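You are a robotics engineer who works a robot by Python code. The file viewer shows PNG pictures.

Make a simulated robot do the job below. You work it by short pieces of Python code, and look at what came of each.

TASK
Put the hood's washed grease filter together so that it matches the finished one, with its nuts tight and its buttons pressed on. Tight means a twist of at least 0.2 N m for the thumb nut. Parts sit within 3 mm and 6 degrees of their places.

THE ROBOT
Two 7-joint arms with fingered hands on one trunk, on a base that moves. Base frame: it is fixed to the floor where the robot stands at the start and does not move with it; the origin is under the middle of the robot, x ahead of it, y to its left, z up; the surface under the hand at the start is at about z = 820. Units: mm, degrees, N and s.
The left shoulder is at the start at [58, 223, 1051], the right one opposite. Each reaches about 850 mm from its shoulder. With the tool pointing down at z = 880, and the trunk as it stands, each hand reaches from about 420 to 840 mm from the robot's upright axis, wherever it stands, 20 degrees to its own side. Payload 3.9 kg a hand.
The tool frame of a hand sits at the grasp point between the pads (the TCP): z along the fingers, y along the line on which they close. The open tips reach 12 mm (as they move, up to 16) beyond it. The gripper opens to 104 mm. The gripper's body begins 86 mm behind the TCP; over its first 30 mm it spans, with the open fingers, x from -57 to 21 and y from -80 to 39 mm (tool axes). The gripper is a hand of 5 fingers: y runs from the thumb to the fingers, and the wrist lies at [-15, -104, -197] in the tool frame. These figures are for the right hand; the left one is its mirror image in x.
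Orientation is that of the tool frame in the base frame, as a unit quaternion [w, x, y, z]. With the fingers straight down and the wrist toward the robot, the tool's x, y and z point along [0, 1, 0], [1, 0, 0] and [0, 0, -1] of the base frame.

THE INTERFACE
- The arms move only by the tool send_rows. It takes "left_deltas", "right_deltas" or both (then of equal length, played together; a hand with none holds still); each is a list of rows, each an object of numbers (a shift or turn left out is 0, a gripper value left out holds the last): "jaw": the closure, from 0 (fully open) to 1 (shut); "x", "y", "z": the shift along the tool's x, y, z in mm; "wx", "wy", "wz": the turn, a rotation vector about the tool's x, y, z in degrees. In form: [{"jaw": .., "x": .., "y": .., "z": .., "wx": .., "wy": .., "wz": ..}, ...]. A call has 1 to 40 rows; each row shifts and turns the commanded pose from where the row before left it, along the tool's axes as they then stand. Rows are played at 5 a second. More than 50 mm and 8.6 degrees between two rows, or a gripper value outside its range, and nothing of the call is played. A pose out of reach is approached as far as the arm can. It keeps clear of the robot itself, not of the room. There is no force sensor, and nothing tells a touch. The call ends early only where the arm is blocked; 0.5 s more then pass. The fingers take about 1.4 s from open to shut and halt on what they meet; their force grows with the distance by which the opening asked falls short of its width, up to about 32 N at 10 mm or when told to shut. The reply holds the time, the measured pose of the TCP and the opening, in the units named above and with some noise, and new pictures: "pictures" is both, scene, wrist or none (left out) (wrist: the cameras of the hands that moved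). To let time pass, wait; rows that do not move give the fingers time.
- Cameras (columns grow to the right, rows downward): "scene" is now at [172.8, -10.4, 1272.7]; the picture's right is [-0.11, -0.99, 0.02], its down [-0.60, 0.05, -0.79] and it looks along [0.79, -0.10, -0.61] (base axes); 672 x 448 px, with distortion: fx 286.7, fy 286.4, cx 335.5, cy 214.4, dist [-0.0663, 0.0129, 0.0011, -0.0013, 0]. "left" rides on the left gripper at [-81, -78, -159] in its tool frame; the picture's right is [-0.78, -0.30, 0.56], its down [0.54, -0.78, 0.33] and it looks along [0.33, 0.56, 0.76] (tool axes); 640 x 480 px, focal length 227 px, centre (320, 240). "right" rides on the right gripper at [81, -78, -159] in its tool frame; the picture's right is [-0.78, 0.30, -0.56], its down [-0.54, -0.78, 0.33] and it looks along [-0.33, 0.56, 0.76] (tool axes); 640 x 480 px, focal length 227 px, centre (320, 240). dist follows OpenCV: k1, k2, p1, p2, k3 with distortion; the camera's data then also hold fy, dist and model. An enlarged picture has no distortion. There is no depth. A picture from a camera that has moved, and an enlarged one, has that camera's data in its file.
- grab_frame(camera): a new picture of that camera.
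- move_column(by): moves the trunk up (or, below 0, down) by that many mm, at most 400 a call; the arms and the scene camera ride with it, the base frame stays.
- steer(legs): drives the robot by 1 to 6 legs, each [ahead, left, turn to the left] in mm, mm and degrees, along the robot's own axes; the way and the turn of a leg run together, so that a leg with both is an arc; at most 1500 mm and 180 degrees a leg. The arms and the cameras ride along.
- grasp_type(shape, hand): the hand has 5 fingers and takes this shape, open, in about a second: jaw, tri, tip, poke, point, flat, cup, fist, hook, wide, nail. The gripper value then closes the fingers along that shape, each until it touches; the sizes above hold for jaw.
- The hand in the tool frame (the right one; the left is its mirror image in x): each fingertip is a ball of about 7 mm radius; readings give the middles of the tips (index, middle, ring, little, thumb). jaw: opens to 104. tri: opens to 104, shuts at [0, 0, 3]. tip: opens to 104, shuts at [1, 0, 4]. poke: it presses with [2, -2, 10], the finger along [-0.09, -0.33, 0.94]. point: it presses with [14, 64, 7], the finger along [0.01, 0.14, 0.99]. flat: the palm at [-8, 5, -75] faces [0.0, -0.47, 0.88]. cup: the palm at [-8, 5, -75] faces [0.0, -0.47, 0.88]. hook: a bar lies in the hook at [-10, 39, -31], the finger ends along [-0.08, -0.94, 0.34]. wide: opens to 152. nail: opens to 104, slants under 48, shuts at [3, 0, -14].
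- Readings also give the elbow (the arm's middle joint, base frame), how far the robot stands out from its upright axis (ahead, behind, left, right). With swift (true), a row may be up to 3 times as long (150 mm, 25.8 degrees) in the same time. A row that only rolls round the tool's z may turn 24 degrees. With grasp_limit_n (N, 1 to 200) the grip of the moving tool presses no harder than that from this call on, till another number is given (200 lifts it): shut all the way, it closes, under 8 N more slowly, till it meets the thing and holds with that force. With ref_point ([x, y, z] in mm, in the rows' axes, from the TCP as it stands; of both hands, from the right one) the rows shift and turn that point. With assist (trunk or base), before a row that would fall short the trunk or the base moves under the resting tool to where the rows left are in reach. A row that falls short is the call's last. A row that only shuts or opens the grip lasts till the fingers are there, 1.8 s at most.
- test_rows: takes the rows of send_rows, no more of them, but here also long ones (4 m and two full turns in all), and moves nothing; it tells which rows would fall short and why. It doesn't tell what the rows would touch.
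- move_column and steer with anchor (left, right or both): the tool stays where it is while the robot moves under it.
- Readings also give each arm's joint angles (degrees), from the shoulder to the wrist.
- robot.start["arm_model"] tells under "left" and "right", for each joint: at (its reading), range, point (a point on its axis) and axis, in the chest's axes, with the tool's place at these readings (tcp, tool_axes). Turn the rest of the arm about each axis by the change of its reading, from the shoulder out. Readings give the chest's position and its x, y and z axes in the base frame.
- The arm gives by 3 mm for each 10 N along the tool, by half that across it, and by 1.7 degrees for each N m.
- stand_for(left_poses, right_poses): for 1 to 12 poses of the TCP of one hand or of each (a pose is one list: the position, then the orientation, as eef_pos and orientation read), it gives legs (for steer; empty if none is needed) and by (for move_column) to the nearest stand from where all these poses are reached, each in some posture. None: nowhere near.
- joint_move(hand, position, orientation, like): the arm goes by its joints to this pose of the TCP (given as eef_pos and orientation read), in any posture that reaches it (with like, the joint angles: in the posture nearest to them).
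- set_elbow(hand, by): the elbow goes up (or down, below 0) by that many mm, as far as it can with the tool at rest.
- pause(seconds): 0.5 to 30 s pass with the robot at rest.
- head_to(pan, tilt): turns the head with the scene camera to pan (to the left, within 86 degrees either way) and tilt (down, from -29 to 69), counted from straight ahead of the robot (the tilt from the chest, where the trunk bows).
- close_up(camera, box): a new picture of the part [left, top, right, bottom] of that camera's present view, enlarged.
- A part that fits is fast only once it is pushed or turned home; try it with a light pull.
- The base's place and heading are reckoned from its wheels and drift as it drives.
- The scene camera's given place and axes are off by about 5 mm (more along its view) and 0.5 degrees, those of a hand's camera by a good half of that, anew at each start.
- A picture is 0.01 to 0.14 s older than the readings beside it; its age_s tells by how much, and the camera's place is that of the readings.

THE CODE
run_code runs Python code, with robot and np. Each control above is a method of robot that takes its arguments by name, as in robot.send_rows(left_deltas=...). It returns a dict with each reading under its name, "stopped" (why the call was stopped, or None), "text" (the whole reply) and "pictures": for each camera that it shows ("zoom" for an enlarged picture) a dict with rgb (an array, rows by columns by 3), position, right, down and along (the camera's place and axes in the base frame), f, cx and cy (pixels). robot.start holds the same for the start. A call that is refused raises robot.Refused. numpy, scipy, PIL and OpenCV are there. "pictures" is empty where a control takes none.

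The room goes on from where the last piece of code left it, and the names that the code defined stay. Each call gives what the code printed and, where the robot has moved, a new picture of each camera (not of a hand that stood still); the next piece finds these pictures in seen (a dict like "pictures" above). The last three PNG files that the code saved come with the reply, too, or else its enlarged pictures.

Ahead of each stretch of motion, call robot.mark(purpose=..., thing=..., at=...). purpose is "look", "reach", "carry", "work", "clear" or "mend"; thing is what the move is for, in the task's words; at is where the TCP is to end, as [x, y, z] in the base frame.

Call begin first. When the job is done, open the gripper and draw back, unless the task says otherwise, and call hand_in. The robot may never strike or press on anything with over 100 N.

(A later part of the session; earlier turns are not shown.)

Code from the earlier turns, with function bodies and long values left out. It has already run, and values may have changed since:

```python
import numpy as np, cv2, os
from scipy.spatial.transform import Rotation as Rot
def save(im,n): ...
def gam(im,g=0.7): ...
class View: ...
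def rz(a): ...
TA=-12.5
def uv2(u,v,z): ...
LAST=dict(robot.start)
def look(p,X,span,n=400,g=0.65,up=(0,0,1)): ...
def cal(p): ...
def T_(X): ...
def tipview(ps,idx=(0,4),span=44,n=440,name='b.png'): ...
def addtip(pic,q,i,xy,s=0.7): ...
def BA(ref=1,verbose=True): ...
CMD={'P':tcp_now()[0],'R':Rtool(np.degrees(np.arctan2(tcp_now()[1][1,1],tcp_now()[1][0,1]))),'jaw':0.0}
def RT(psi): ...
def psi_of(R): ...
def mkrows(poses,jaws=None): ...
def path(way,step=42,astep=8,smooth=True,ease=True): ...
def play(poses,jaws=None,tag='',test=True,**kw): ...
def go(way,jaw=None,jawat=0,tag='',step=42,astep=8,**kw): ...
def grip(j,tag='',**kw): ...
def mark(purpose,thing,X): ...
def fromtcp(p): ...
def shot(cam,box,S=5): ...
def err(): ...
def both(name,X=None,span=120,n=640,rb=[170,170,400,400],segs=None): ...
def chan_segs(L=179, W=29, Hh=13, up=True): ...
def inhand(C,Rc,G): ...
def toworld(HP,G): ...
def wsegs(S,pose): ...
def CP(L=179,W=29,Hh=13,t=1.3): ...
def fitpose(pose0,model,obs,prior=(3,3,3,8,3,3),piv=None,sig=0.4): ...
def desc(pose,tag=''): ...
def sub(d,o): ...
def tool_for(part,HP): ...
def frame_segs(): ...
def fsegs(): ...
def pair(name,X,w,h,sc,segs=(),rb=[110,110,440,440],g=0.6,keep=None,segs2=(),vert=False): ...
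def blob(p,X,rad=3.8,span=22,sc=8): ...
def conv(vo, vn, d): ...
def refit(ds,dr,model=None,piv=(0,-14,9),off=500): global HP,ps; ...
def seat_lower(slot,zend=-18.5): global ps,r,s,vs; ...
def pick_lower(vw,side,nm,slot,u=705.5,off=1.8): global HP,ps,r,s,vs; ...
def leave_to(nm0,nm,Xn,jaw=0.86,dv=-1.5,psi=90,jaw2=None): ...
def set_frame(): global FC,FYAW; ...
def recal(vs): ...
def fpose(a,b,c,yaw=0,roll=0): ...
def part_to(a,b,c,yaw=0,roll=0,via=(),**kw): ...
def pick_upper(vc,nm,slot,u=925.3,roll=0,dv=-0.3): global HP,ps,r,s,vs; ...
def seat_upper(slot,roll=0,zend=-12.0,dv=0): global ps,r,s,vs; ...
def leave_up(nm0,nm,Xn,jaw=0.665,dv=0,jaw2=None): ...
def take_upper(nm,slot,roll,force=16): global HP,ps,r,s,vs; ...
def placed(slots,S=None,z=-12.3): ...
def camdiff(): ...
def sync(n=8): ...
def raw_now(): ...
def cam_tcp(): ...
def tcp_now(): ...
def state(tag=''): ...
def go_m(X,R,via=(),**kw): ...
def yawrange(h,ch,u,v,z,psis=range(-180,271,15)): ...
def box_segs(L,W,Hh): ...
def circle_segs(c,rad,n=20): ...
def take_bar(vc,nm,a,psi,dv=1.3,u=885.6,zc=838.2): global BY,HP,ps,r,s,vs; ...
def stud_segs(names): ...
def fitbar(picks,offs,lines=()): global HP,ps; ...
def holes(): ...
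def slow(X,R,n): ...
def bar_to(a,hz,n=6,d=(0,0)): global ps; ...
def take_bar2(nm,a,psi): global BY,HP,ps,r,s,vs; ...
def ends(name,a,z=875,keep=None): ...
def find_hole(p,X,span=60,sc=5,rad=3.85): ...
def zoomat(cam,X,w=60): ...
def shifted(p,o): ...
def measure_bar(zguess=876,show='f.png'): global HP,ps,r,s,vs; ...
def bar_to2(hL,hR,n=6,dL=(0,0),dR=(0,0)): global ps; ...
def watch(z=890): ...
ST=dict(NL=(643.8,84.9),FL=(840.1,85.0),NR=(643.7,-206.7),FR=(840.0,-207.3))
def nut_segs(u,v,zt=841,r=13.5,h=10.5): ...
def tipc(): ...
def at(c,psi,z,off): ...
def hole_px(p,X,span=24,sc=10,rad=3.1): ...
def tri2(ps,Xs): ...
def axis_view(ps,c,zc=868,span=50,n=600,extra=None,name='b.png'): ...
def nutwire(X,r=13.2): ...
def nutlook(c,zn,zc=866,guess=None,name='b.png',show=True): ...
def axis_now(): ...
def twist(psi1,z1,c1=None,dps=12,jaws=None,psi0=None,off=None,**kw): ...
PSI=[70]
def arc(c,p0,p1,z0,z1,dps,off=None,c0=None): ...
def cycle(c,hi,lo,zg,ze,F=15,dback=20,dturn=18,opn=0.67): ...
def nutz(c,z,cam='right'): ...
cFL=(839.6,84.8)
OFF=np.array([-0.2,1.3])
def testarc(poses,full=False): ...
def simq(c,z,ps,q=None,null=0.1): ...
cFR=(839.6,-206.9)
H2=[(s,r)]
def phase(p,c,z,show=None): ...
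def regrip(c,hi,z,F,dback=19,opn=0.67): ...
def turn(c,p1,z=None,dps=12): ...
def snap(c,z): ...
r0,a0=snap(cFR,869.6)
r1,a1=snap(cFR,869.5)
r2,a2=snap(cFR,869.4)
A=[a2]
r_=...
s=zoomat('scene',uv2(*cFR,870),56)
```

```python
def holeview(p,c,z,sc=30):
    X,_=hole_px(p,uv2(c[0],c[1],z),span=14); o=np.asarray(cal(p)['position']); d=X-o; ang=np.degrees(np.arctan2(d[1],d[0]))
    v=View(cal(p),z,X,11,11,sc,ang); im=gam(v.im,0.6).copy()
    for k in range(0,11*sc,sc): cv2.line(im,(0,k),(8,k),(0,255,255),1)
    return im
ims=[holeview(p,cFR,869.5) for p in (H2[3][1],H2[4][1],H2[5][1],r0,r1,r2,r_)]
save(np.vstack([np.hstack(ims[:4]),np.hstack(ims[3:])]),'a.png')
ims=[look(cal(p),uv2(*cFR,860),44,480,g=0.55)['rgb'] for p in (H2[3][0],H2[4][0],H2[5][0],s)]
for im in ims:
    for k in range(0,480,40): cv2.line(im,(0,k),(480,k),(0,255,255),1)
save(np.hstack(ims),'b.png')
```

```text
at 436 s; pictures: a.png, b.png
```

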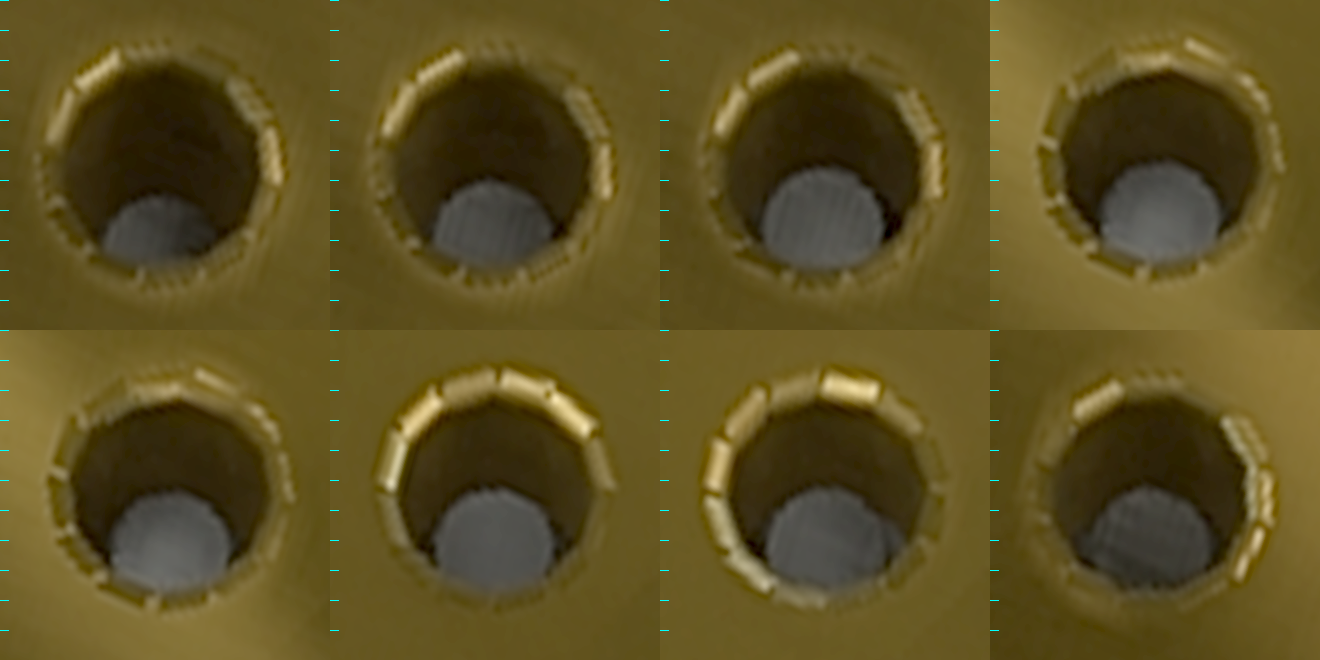

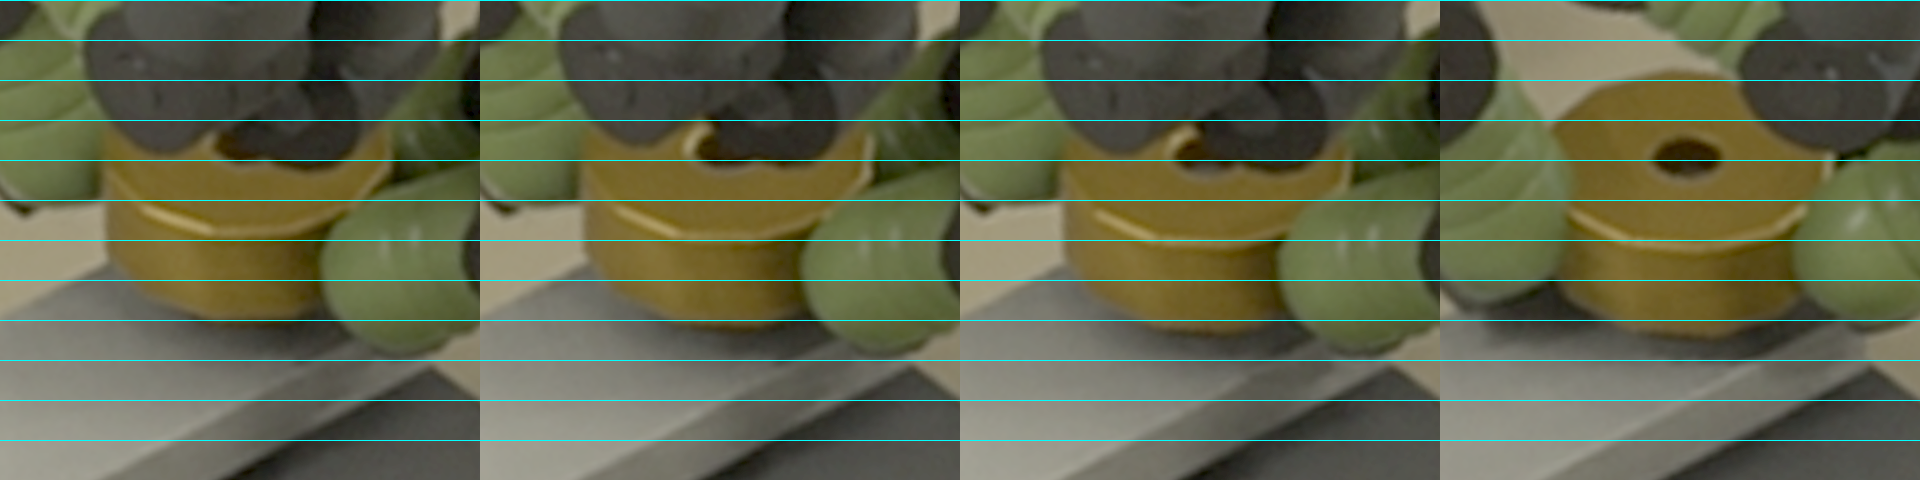

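```python
a_prev=A[-1]
a0=axis_now()
ps=arc(cFR,-125,-139,869.1,869.1,5,c0=a0[:2])
play([(CMD['P'],CMD['R'])]+ps,[0.95]+[None]*len(ps),grasp_limit_n=28); PSI[0]=-139
r_,a=snap(cFR,869.3); A.append(a)
save(np.hstack([A[-2][1],a[1]]),'b.png')
```

```text
t 437.4 cmd [ 840.7 -206.2  869.1] psi -139.0 read [-2.1  1.3 -0.9] [ 0.11 -0.04  0.83] cam [-0.5 -0.3 -0.4] gap 17.0 tips [[9.3, 17.4, 3.4], [-8.4, 13.9, 3.1], [-3.6, -14.9, 2.7]] q [56, 74, -59, 61, 65, -114, 149] elb [ 612. -172. 1112.]
phase 26.4 in hand 15.4 score 1.07
at 437 s; pictures: scene, right, b.png
```

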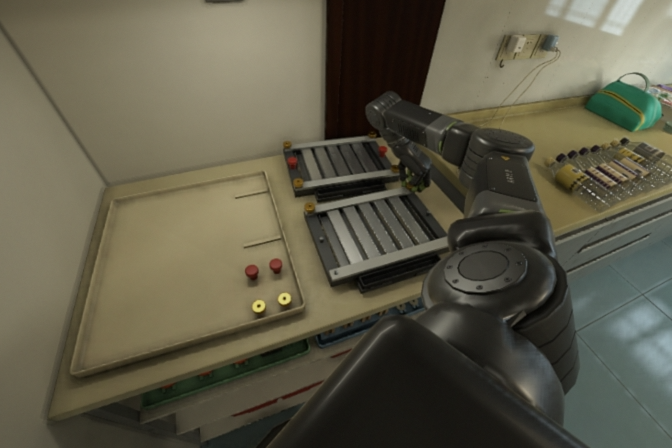

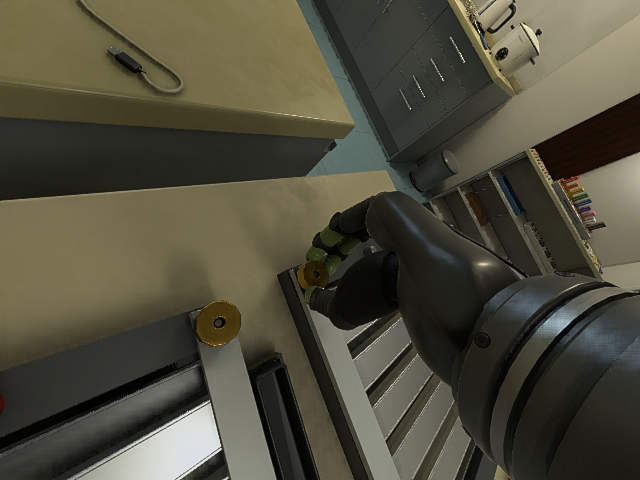

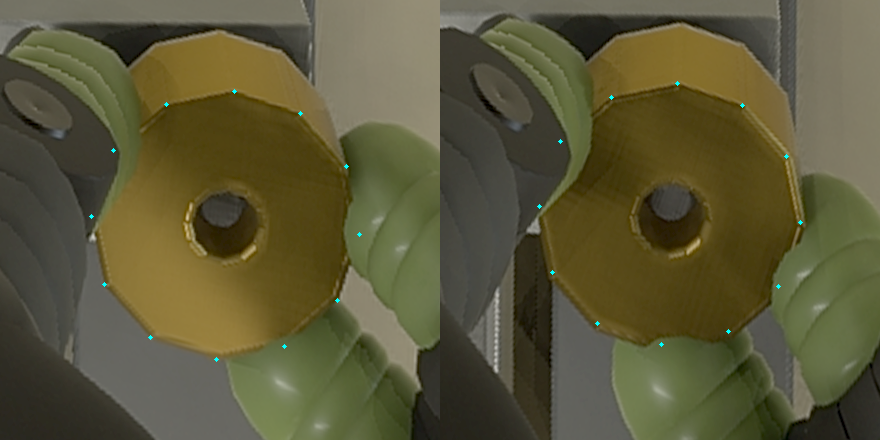

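```python
mark('clear','thumb nut',at(cFR,-139,895,OFF))
grip(0.66,tag=None)
CMD['P'],CMD['R']=sync()
X0=T_(CMD['P'])
mark('reach','thumb nut',at(cFL,100,869.3,OFF))
XL=at(cFL,100,869.4,OFF)
go([((X0[0],X0[1],890),-135),((836,-130,905),-65),((836,10,905),45),((XL[0],XL[1]-2,893),98),((XL[0],XL[1],880),100)],step=34,astep=17)
PSI[0]=100
s,r,Xh=nutlook(ST['FL'],869.6,866)
```

```text
sync: true cmd - mine [ 0.04 -0.26 -0.34] [-0.02 -0.    0.01] rms 0.4
Traceback (most recent call last):
  File "code135", line 7, in <module>
    go([((X0[0],X0[1],890),-135),((836,-130,905),-65),((836,10,905),45),((XL[0],XL[1]-2,893),98),((XL[0],XL[1],880),100)],step=34,astep=17)
    ~~^^^^^^^^^^^^^^^^^^^^^^^^^^^^^^^^^^^^^^^^^^^^^^^^^^^^^^^^^^^^^^^^^^^^^^^^^^^^^^^^^^^^^^^^^^^^^^^^^^^^^^^^^^^^^^^^^^^^^^^^^^^^^^^^^^^^^
  File "code27", line 52, in go
    return play(ps,js,tag,**kw)
  File "code27", line 41, in play
    r=upd(robot.send_rows(right_deltas=rows[i:i+40],**kw))
          ~~~~~~~~~~~~~~~^^^^^^^^^^^^^^^^^^^^^^^^^^^^^^^^
Refused: row 2 steps farther than a row can; nothing moved
at 439 s; pictures: scene, right
```

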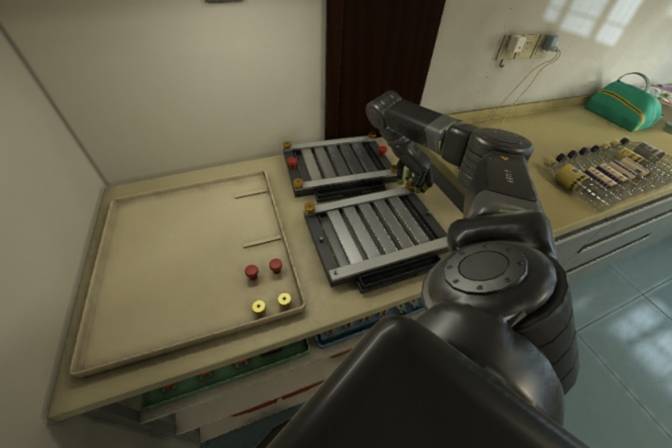

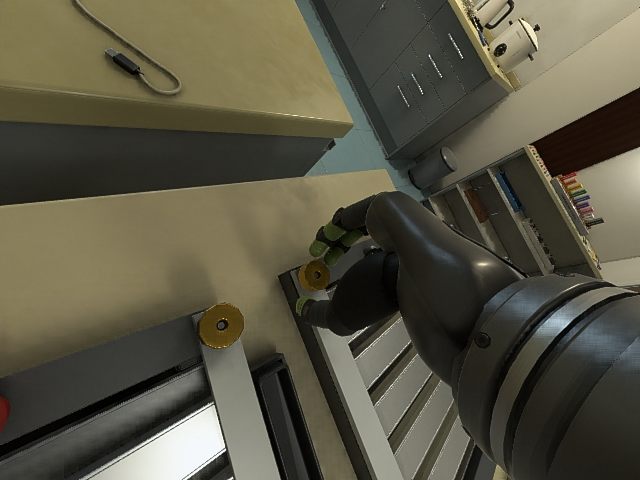

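```python
r_,a=snap(cFR,869.3)
XL=at(cFL,70,869.4,OFF)
mark('reach','thumb nut',XL)
go([((X0[0],X0[1],888),-132),((836,-150,903),-80),((836,30,903),25),((XL[0],XL[1]-1,890),64),((XL[0],XL[1],879),70)],step=34,astep=8)
PSI[0]=70
s,r,Xh=nutlook(ST['FL'],869.6,866)
```

```text
phase 26.4 in hand 15.4 score 1.5
 t 445.6 cmd [839.   83.6 879. ] psi 70.0 read [1.3 0.7 1.7] [ 0.22 -0.13 -0.02] cam [-0.6  0.7  1.6] gap 35.6 tips [[7.7, 25.3, 4.1], [-9.2, 25.0, 2.6], [0.1, -26.5, 2.9]] q [54, 82, -64, 96, 106, -48, -39] elb [ 582. -201. 1136.]
holes [([839.7, 84.6, 869.6], 38.7), ([839.5, 83.6, 869.6], 42.2)] -> [840.61  84.17 868.3 ] in tool [-1.32  0.69 11.44]
at 446 s; pictures: scene, right, b.png
```

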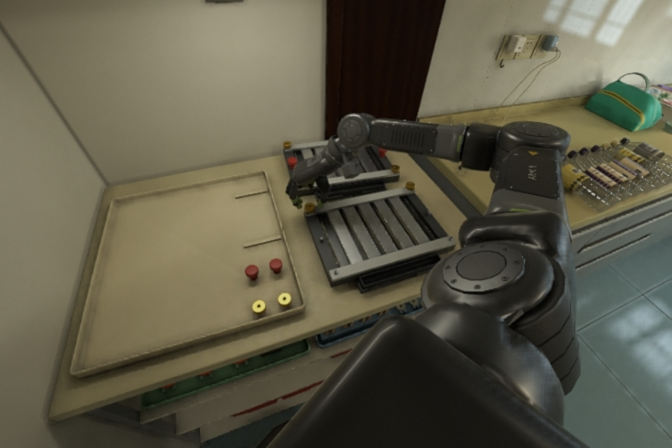

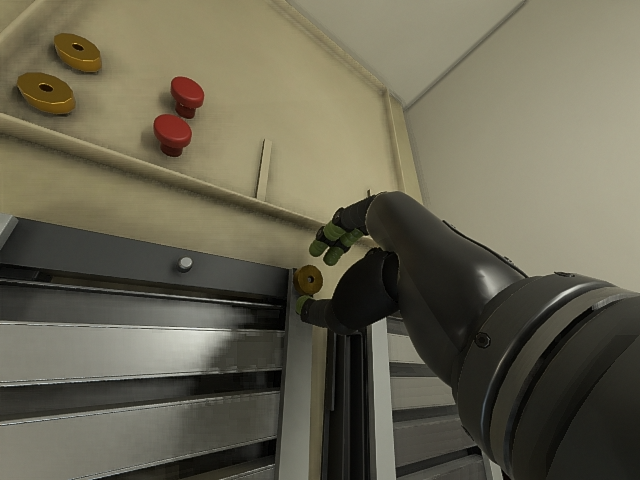

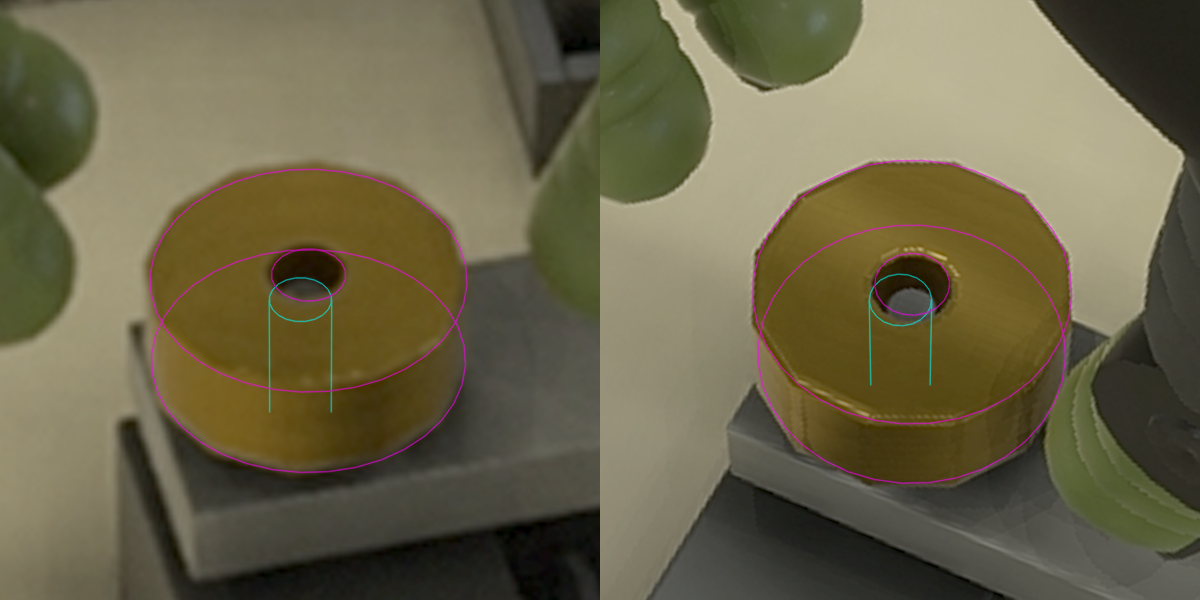

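```python
CMD['P'],CMD['R']=sync()
XL=np.array(at(cFL,70,868.9,OFF)); X0=T_(CMD['P'])
ps=[(rz(TA)@(X0+(XL-X0)*k),RT(70)) for k in (0.5,0.9,1,1)]
play(ps,[None,None,None,0.95],grasp_limit_n=24)
r_,a=snap(cFL,869.6); A=[a]; RS=[r_]
mark('work','thumb nut',at(cFL,-20,868.9,OFF))
turn(cFL,50,868.9,dps=7)
r_,a=snap(cFL,869.6); A.append(a); RS.append(r_)
print('turned',round((A[-2][0]-a[0]+5)%30-5,1))
save(np.hstack([a[1] for a in A]),'b.png')
```

```text
sync: true cmd - mine [-0.34  0.38  0.45] [ 0.01  0.   -0.01] rms 0.33
 t 447.6 cmd [839.   83.6 868.9] psi 70.0 read [ 0.1 -0.8 -1.2] [ 0.11 -0.01 -0.24] cam [-0.1 -0.8 -0.3] gap 19.9 tips [[9.2, 16.9, 4.3], [-9.9, 17.4, 2.3], [0.3, -16.2, 2.3]] q [55, 82, -68, 95, 107, -45, -40] elb [ 585. -199. 1142.]
phase 11.6 in hand 1.6 score 1.34
 t 448.7 cmd [838.6  83.9 868.9] psi 50.0 read [-1.5  1.1 -0.2] [ 0.33 -0.08  0.29] cam [-1.   1.  -0.4] gap 18.0 tips [[9.2, 15.1, 3.1], [-7.9, 17.2, 4.1], [-4.5, -16.1, 2.1]] q [54, 85, -69, 104, 85, -37, -4] elb [ 574. -209. 1148.]
phase 7.8 in hand 17.8 score 1.34
turned 3.8
at 449 s; pictures: scene, right, b.png
```

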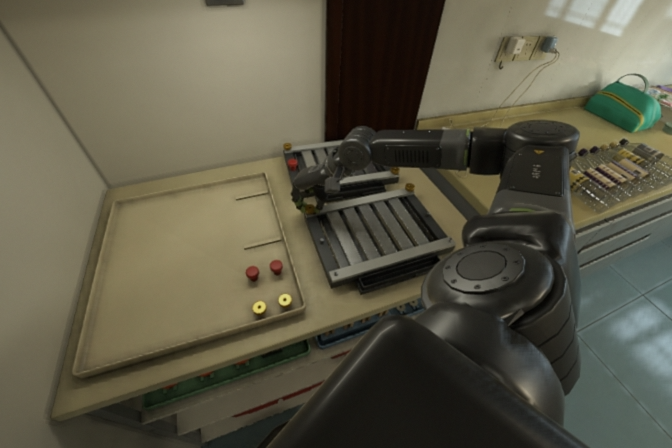

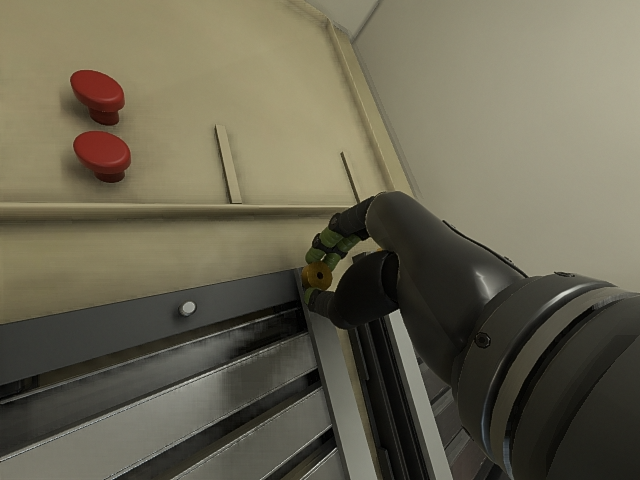

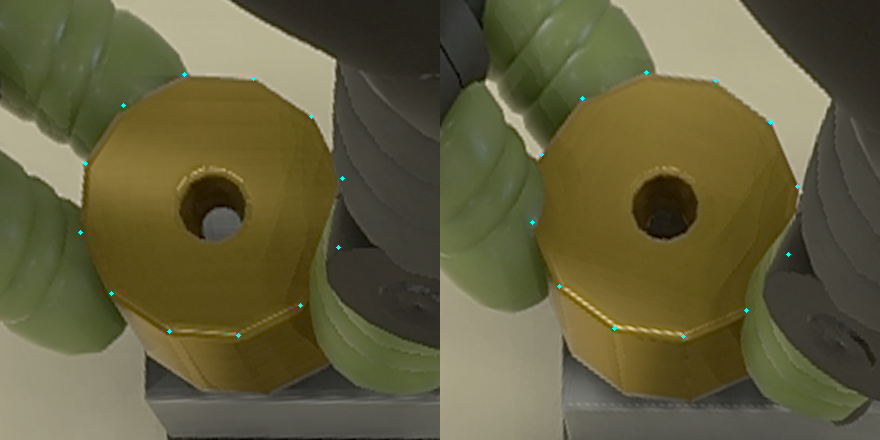

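```python
turn(cFL,28,868.9,dps=7)
r_,a=snap(cFL,869.6); A.append(a); RS.append(r_)
print('turned',round((A[-2][0]-a[0]+5)%30-5,1)); print(LAST['right_fingertips'])
save(np.hstack([a[1] for a in A]),'b.png')
```

```text
t 449.9 cmd [838.4  84.4 868.9] psi 28.0 read [-0.1 -1.2  0.4] [ 0.42 -0.45  0.03] cam [ 1.3  0.5 -0.6] gap 17.2 tips [[8.5, 16.4, 4.8], [-7.9, 17.2, 4.1], [-1.1, -16.1, 2.6]] q [53, 85, -69, 112, 56, -43, 41] elb [ 572. -207. 1150.]
phase 13.1 in hand 15.1 score 1.32
turned 24.7
[[8.5, 16.4, 4.8], [-7.9, 17.2, 4.1], [-24.7, -3.3, -65.8], [-37.8, -6.0, -70.3], [-1.1, -16.1, 2.6]]
at 450 s; pictures: scene, right, b.png
```

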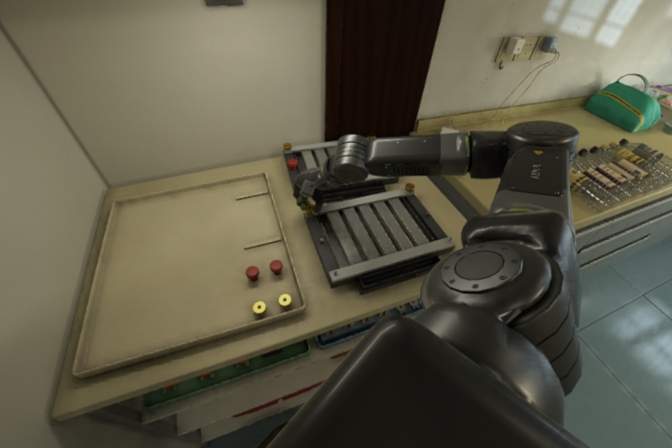

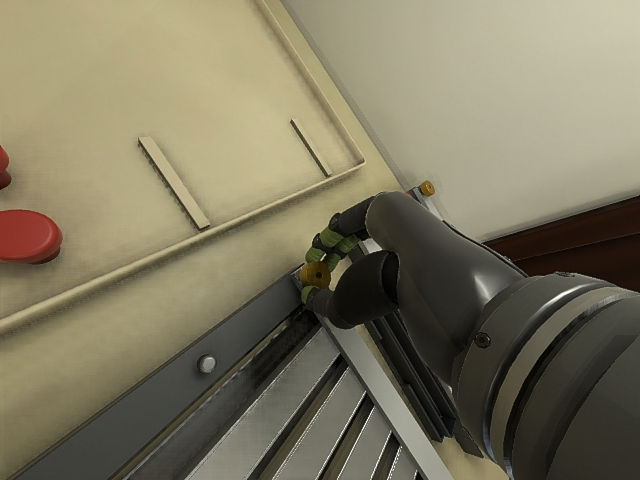

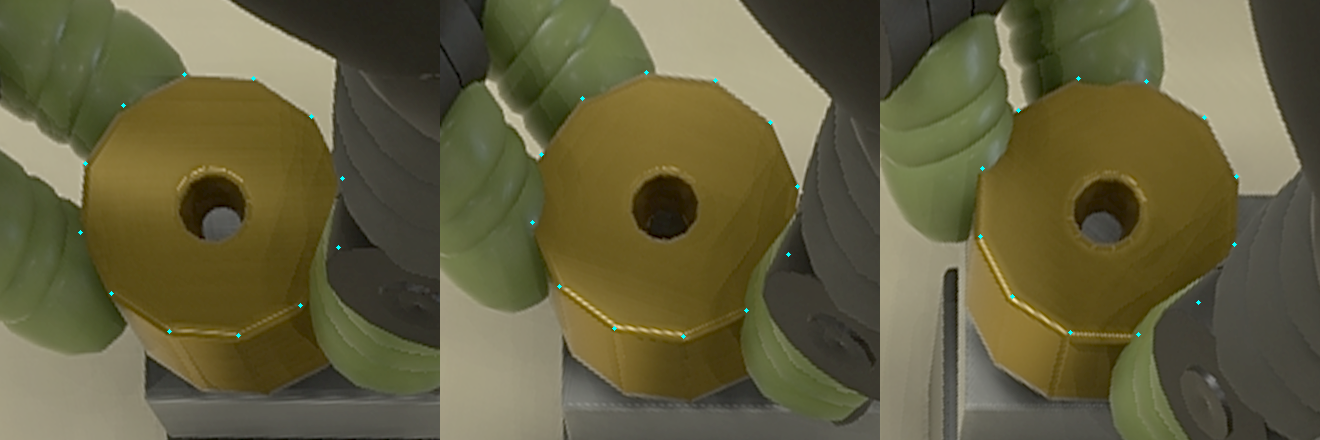

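```python
def tighten(c,z,zt,lo,step=20,need=2):
    still=0
    while PSI[0]-step>=lo:
        turn(c,PSI[0]-step,z,dps=7)
        r_,a=snap(c,zt); A.append(a); RS.append(r_)
        d=(A[-2][0]-a[0]+4)%30-4; print('   turned',round(d,1))
        still=still+1 if d<4 else 0
        if still>=need: return True
    return False
print(tighten(cFL,868.9,869.5,-55))
save(np.hstack([cv2.resize(a[1],(330,330)) for a in A[-5:]]),'b.png')
s=zoomat('scene',uv2(*cFL,870),56); axis_view([s],ST['FL'],866,name='a.png')
```

```text
t 451.3 cmd [838.3  84.8 868.9] psi 8.0 read [ 0.2 -1.5  0.5] [ 0.28 -0.2   0.04] cam [ 1.6 -0.7 -0.3] gap 17.1 tips [[8.5, 16.4, 4.8], [-7.6, 16.1, 3.7], [1.8, -16.8, 3.5]] q [52, 81, -67, 116, 42, -59, 68] elb [ 587. -198. 1135.]
phase 19.9 in hand 11.9 score 1.28
   turned 23.2
 t 452.3 cmd [838.4  85.3 868.9] psi -12.0 read [ 0.9  0.4 -0.8] [ 0.32 -0.16  0.1 ] cam [ 1.1 -0.9 -0. ] gap 17.1 tips [[8.5, 16.4, 4.8], [-7.8, 17.1, 4.1], [0.4, -16.4, 2.8]] q [52, 75, -65, 116, 38, -77, 87] elb [ 602. -176. 1116.]
phase 3.3 in hand 15.3 score 1.17
   turned 16.7
 t 453.3 cmd [838.6  85.7 868.9] psi -32.0 read [ 0.7  0.2 -0.6] [0.  0.  0.4] cam [ 1.6 -1.8  1.4] gap 17.3 tips [[8.5, 16.4, 4.8], [-8.1, 15.7, 3.7], [0.4, -16.4, 2.8]] q [57, 69, -67, 113, 38, -94, 103] elb [ 628. -147. 1100.]
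phase 14.4 in hand 16.4 score 1.2
   turned 18.9
 t 454.3 cmd [839.   85.9 868.9] psi -52.0 read [ 0.7  0.3 -0.6] [ 0.1  -0.21  0.38] cam [ 3.6 -0.3  1.1] gap 17.3 tips [[8.5, 16.4, 4.8], [-7.5, 17.0, 3.6], [0.4, -16.4, 2.8]] q [57, 62, -65, 107, 40, -108, 117] elb [ 645. -119. 1078.]
phase 26.1 in hand 18.1 score 1.22
   turned 18.2
False
at 454 s; pictures: scene, right, b.png, a.png
```

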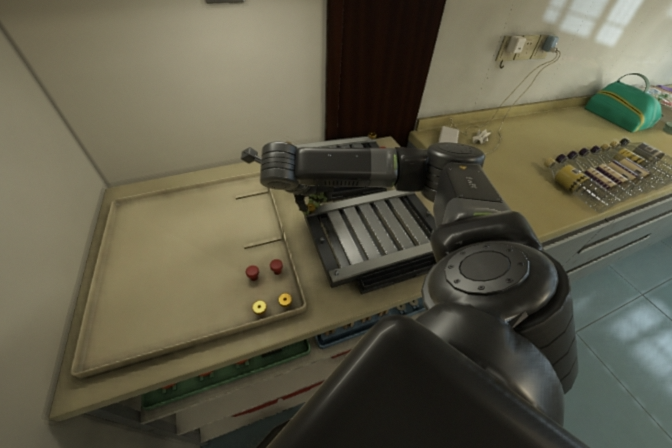

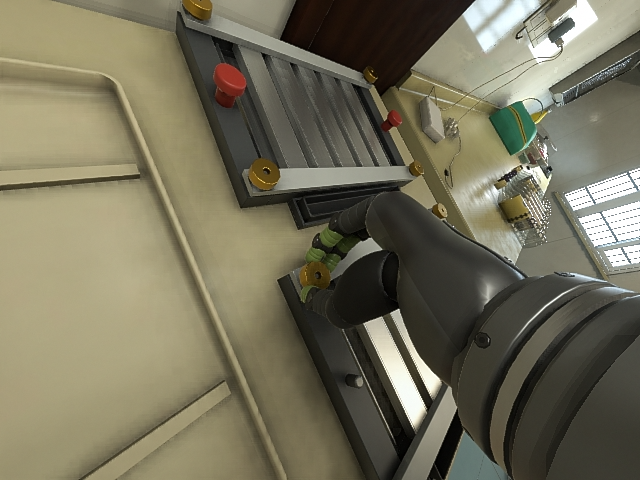

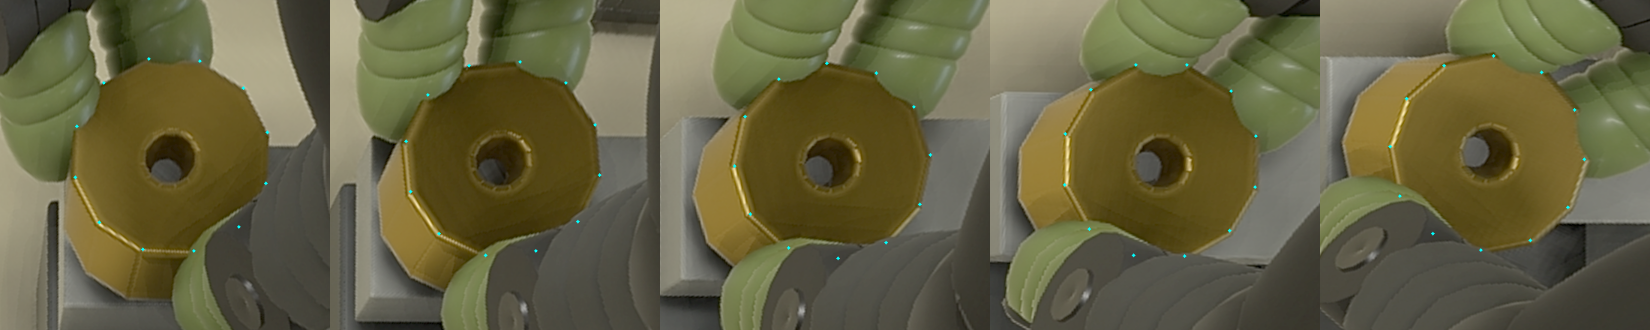

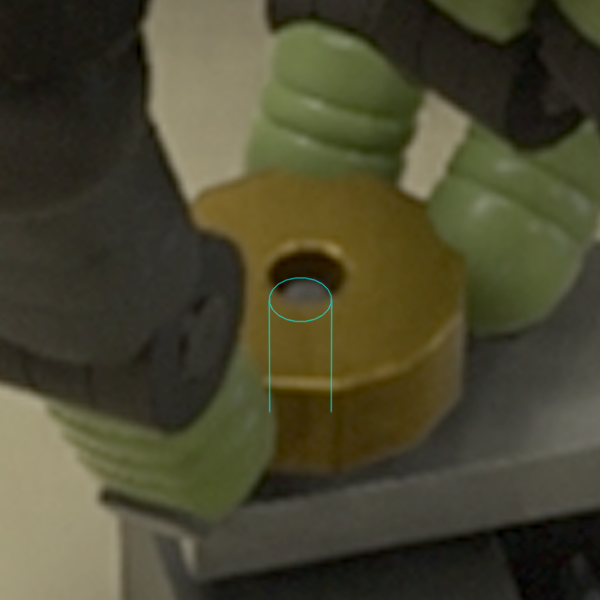

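```python
CMD['P'],CMD['R']=sync()
print(tighten(cFL,868.8,869.4,-100,step=23))
save(np.hstack([cv2.resize(a[1],(330,330)) for a in A[-3:]]),'b.png')
s=zoomat('scene',uv2(*cFL,870),56); axis_view([s],ST['FL'],866,name='a.png')
```

```text
sync: true cmd - mine [-0.37 -0.05 -0.08] [ 0.02 -0.01 -0.01] rms 0.53
 t 455.4 cmd [839.5  86.1 868.8] psi -75.0 read [-0.1  0.2  0. ] [-0.03 -0.36  0.25] cam [ 2.8 -0.4  0.4] gap 16.4 tips [[9.0, 15.3, 3.9], [-7.5, 17.0, 3.6], [-1.7, -17.1, 2.7]] q [66, 56, -73, 98, 51, -115, 138] elb [ 666.  -86. 1093.]
phase 6.8 in hand 21.8 score 1.28
   turned 19.3
 t 456.5 cmd [840.   86.1 868.8] psi -98.0 read [-0.5  0.3  0. ] [-0.22 -0.24  0.22] cam [ 1.8 -2.2  1. ] gap 16.3 tips [[10.1, 15.2, 3.5], [-7.5, 17.0, 3.6], [-0.9, -15.3, 3.4]] q [77, 52, -87, 86, 68, -115, 158] elb [ 685.  -59. 1118.]
phase 15.0 in hand 23.0 score 1.41
   turned 21.8
False
at 457 s; pictures: scene, right, b.png, a.png
```

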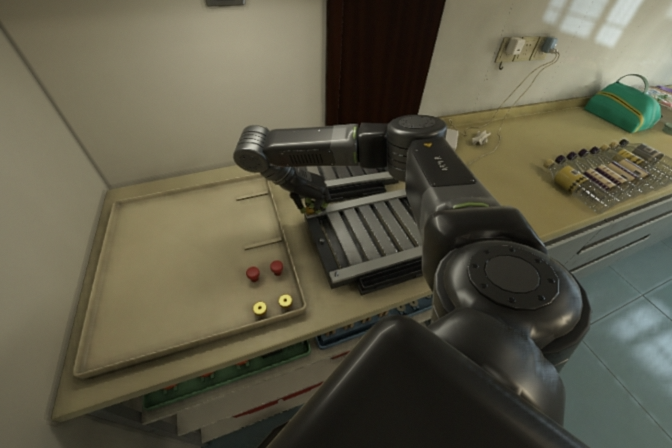

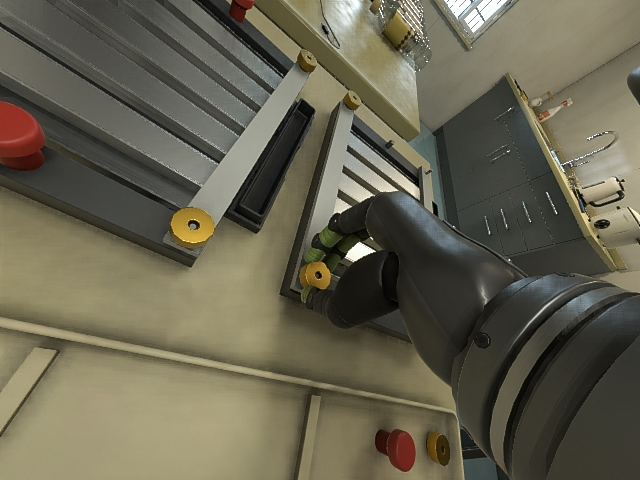

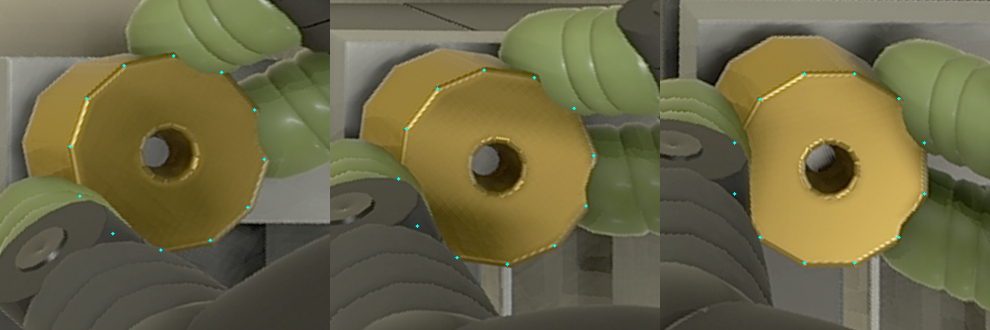

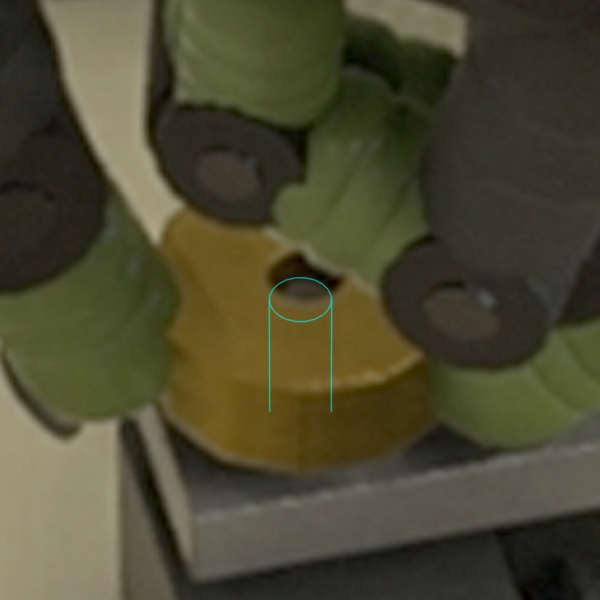

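```python
def full(): return robot.grab_frame(camera='right')['pictures']['right']
def rotdiff(p0,p1,verbose=True):
    g0,g1=[cv2.createCLAHE(3,(6,6)).apply(cv2.GaussianBlur(cv2.cvtColor(p['rgb'],cv2.COLOR_RGB2GRAY),(0,0),0.8)) for p in (p0,p1)]
    m=np.full(g0.shape,255,np.uint8); cv2.fillPoly(m,[np.array([(285,220),(370,178),(420,178),(540,262),(640,272),(640,480),(480,480),(430,380),(380,340),(285,335)])],0)
    a=cv2.goodFeaturesToTrack(g0,500,0.02,7,mask=m)
    b,st,_=cv2.calcOpticalFlowPyrLK(g0,g1,a,None,winSize=(15,15),maxLevel=2); a2,st2,_=cv2.calcOpticalFlowPyrLK(g1,g0,b,None,winSize=(15,15),maxLevel=2)
    ok=(st[:,0]==1)&(st2[:,0]==1)&(np.linalg.norm(a2-a,axis=2)[:,0]<0.2); a=a[ok,0]; b=b[ok,0]
    Rc=np.array([p0['right'],p0['down'],p0['along']]).T; o=np.asarray(p0['position'])
    d=np.c_[(a-[p0['cx'],p0['cy']])/p0['f'],np.ones(len(a))]@Rc.T; d/=np.linalg.norm(d,axis=1)[:,None]
    k=np.where(d[:,2]<-0.02,(848-o[2])/np.minimum(d[:,2],-0.02),1e5); Xt=np.array([T_(o+kk*dd) for kk,dd in zip(k,d)])
    near=(Xt[:,0]>560)&(Xt[:,0]<1150)&(Xt[:,1]>-290)&(Xt[:,1]<600)
    k=np.where(near,k,2000.); X=o+k[:,None]*d; c=CMD['P']
    def res(x):
        Rw=Rot.from_rotvec(np.radians(x[:3])).as_matrix(); o1=c+Rw@(o-c)+x[3:]; Y=(X-o1)@(Rw@Rc)
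        return np.r_[(Y[:,:2]/Y[:,2:]*p0['f']+[p0['cx'],p0['cy']]-b).ravel(),x[3:]*0.02]
    from scipy.optimize import least_squares
    o_=least_squares(res,np.zeros(6),loss='cauchy',f_scale=0.25); x=o_.x
    if verbose: print('n',len(a),'near',int(near.sum()),'turn',T_(x[:3]).round(2),'shift',T_(x[3:]).round(2),'med res',np.median(np.abs(o_.fun)).round(2),'=> twist N m',round(-x[2]/1.7,2))
    return x
f0=full(); grip(0.67); f1=full(); x=rotdiff(f0,f1)
r_,a=snap(cFL,869.4)
```

```text
t 458.8 cmd [840.   86.1 868.8] psi -98.0 read [-0.3  0.3  0.1] [ 0.01 -0.23 -0.01] cam [ 2.3 -1.5  1. ] gap 33.5 tips [[9.0, 24.3, 3.6], [-8.7, 23.7, 4.4], [-0.6, -24.3, 2.8]] q [77, 52, -87, 86, 68, -115, 158] elb [ 685.  -59. 1118.]
n 254 near 142 turn [ 0.14  0.   -0.28] shift [0.19 0.14 0.2 ] med res 0.15 => twist N m 0.17
phase 17.2 in hand 25.2 score 1.61
at 459 s; pictures: scene, right, 2226_zoom.png, 2227_zoom.png, 2228_zoom.png
```

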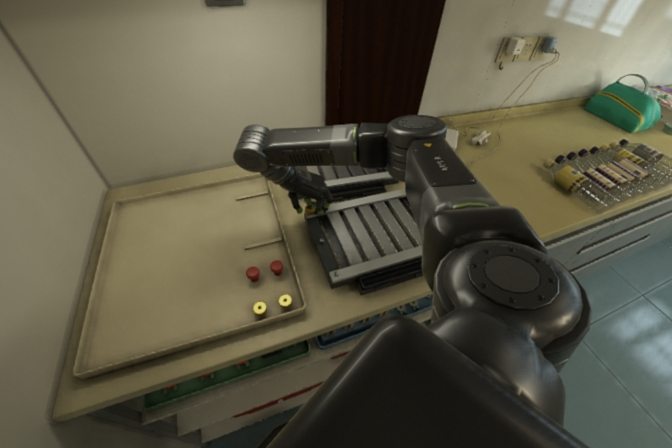

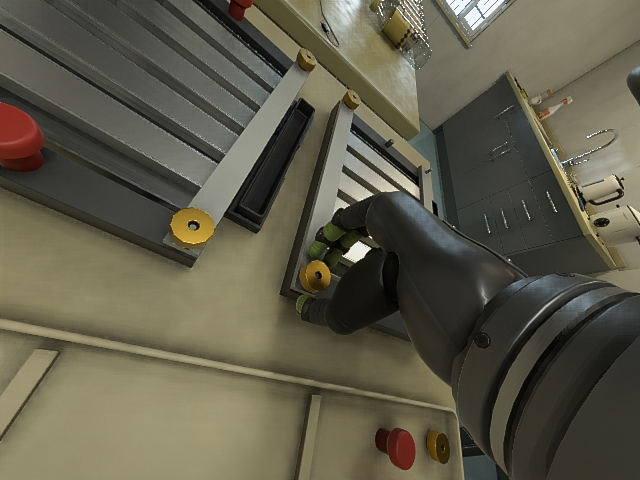

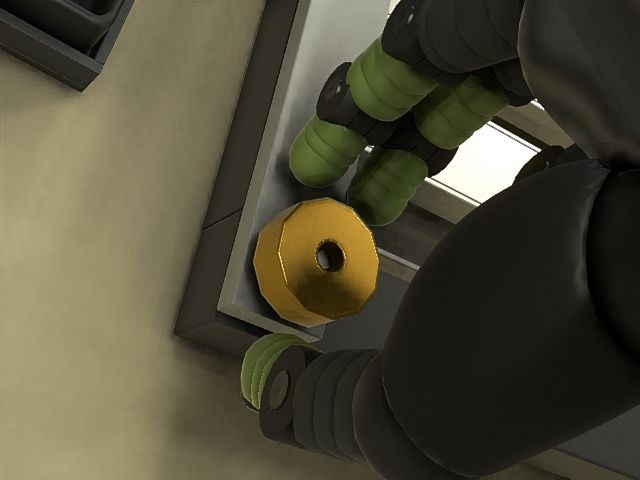

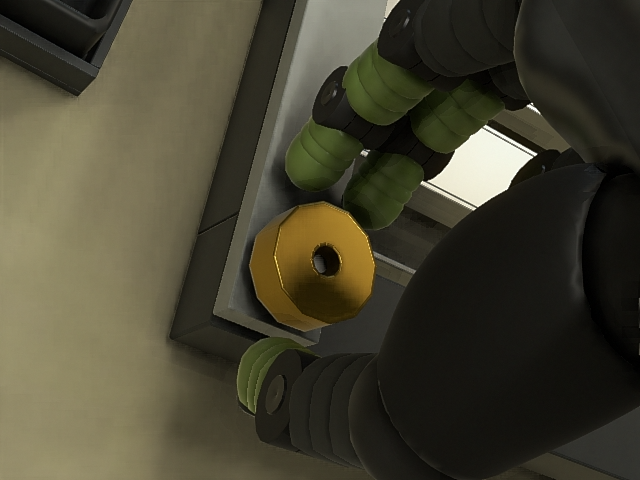

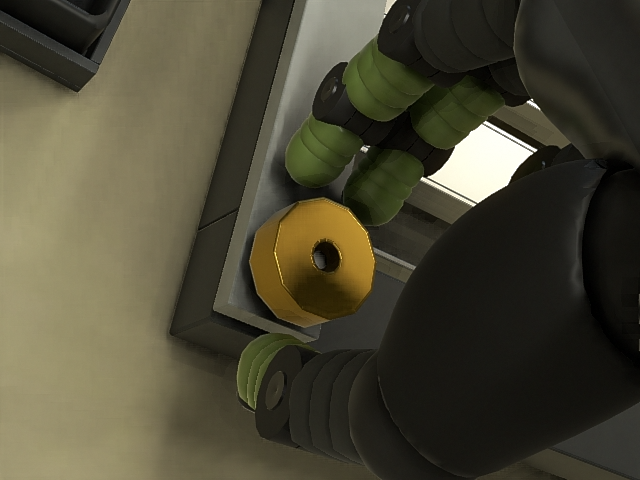

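```python
mark('work','thumb nut',at(cFL,-40,868.7,OFF))
a0=axis_now(); back=arc(cFL,PSI[0],62,a0[2],868.7,19,c0=a0[:2])
play(back+[back[-1]],[None]*len(back)+[0.95],grasp_limit_n=26); PSI[0]=62
r_,a=snap(cFL,869.3); A=[a]; RS=[r_]
print(tighten(cFL,868.7,869.3,-5,step=22))
save(np.hstack([cv2.resize(a[1],(330,330)) for a in A[-5:]]),'b.png')
```

```text
t 462.4 cmd [838.8  83.7 868.7] psi 62.0 read [-0.2 -0.8  0. ] [ 0.45 -0.06  0.  ] cam [ 2.1 -0.1 -1. ] gap 18.6 tips [[10.5, 16.1, 3.3], [-8.1, 16.6, 3.4], [-0.4, -16.2, 3.2]] q [81, 84, -97, 99, 103, -38, -28] elb [ 585. -200. 1164.]
phase 16.9 in hand 14.9 score 1.23
 t 463.7 cmd [838.5  84.1 868.7] psi 40.0 read [-1.1  1.7  0.4] [ 0.58 -0.08  0.24] cam [ 0.8  2.3 -0.6] gap 15.7 tips [[9.8, 13.5, 2.7], [-8.8, 16.9, 4.3], [-5.6, -16.0, 2.1]] q [80, 85, -98, 108, 72, -36, 19] elb [ 575. -211. 1161.]
phase 15.6 in hand 5.6 score 1.37
   turned 1.4
 t 465.0 cmd [838.3  84.6 868.7] psi 18.0 read [ 2.9 -3.4 -0.4] [ 0.09 -0.31  0.18] cam [ 2.5 -3.3  0.1] gap 15.0 tips [[9.8, 15.6, 4.5], [-8.8, 12.3, 2.9], [-1.8, -16.0, 2.8]] q [78, 83, -97, 113, 47, -48, 59] elb [ 584. -201. 1159.]
phase 25.1 in hand 7.1 score 1.27
   turned 20.5
 t 466.3 cmd [838.3  85.1 868.7] psi -4.0 read [-0.5 -7.4 -1.3] [-0.56 -0.12 -0.08] cam [ 2.4 -6.9 -0.4] gap 15.0 tips [[6.3, 17.6, 3.8], [-9.0, 10.2, 2.2], [-2.1, -14.1, 1.2]] q [80, 78, -98, 116, 40, -66, 85] elb [ 606. -183. 1157.]
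phase 22.4 in hand 26.4 score 1.34
   turned 2.6
False
at 466 s; pictures: scene, right, b.png
```

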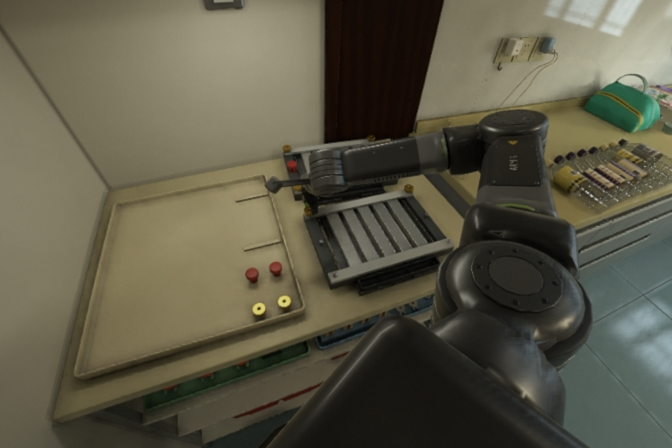

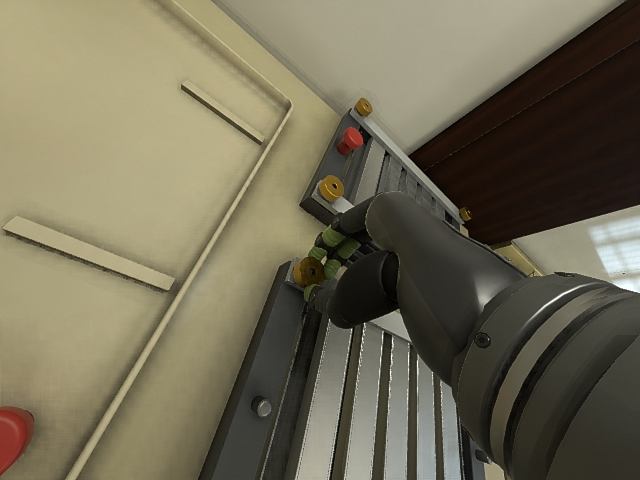

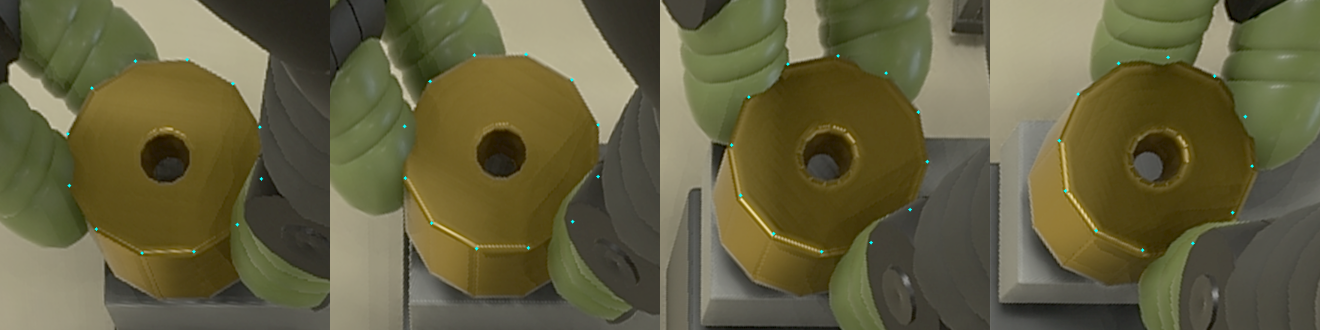

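```python
f0=full(); grip(0.64); f1=full(); x=rotdiff(f0,f1)
r_,a=snap(cFL,869.3)
CMD['P'],CMD['R']=sync()
s=zoomat('scene',uv2(*cFL,870),56); axis_view([s,r_],ST['FL'],866,name='a.png')
```

```text
t 467.8 cmd [838.3  85.1 868.7] psi -4.0 read [ 0.1 -0.5  0.7] [-0.09  0.07  0.08] cam [1.5 1.1 0.9] gap 37.4 tips [[9.2, 26.0, 3.9], [-8.7, 26.9, 4.5], [0.2, -26.3, 3.1]] q [80, 78, -98, 116, 40, -66, 86] elb [ 608. -179. 1157.]
n 114 near 100 turn [0.46 0.13 0.19] shift [0.45 6.17 0.71] med res 0.59 => twist N m -0.11
phase 21.8 in hand 25.8 score 1.8
sync: true cmd - mine [-0.77 -0.87  0.38] [-0.    0.    0.02] rms 0.44
at 468 s; pictures: scene, right, a.png
```

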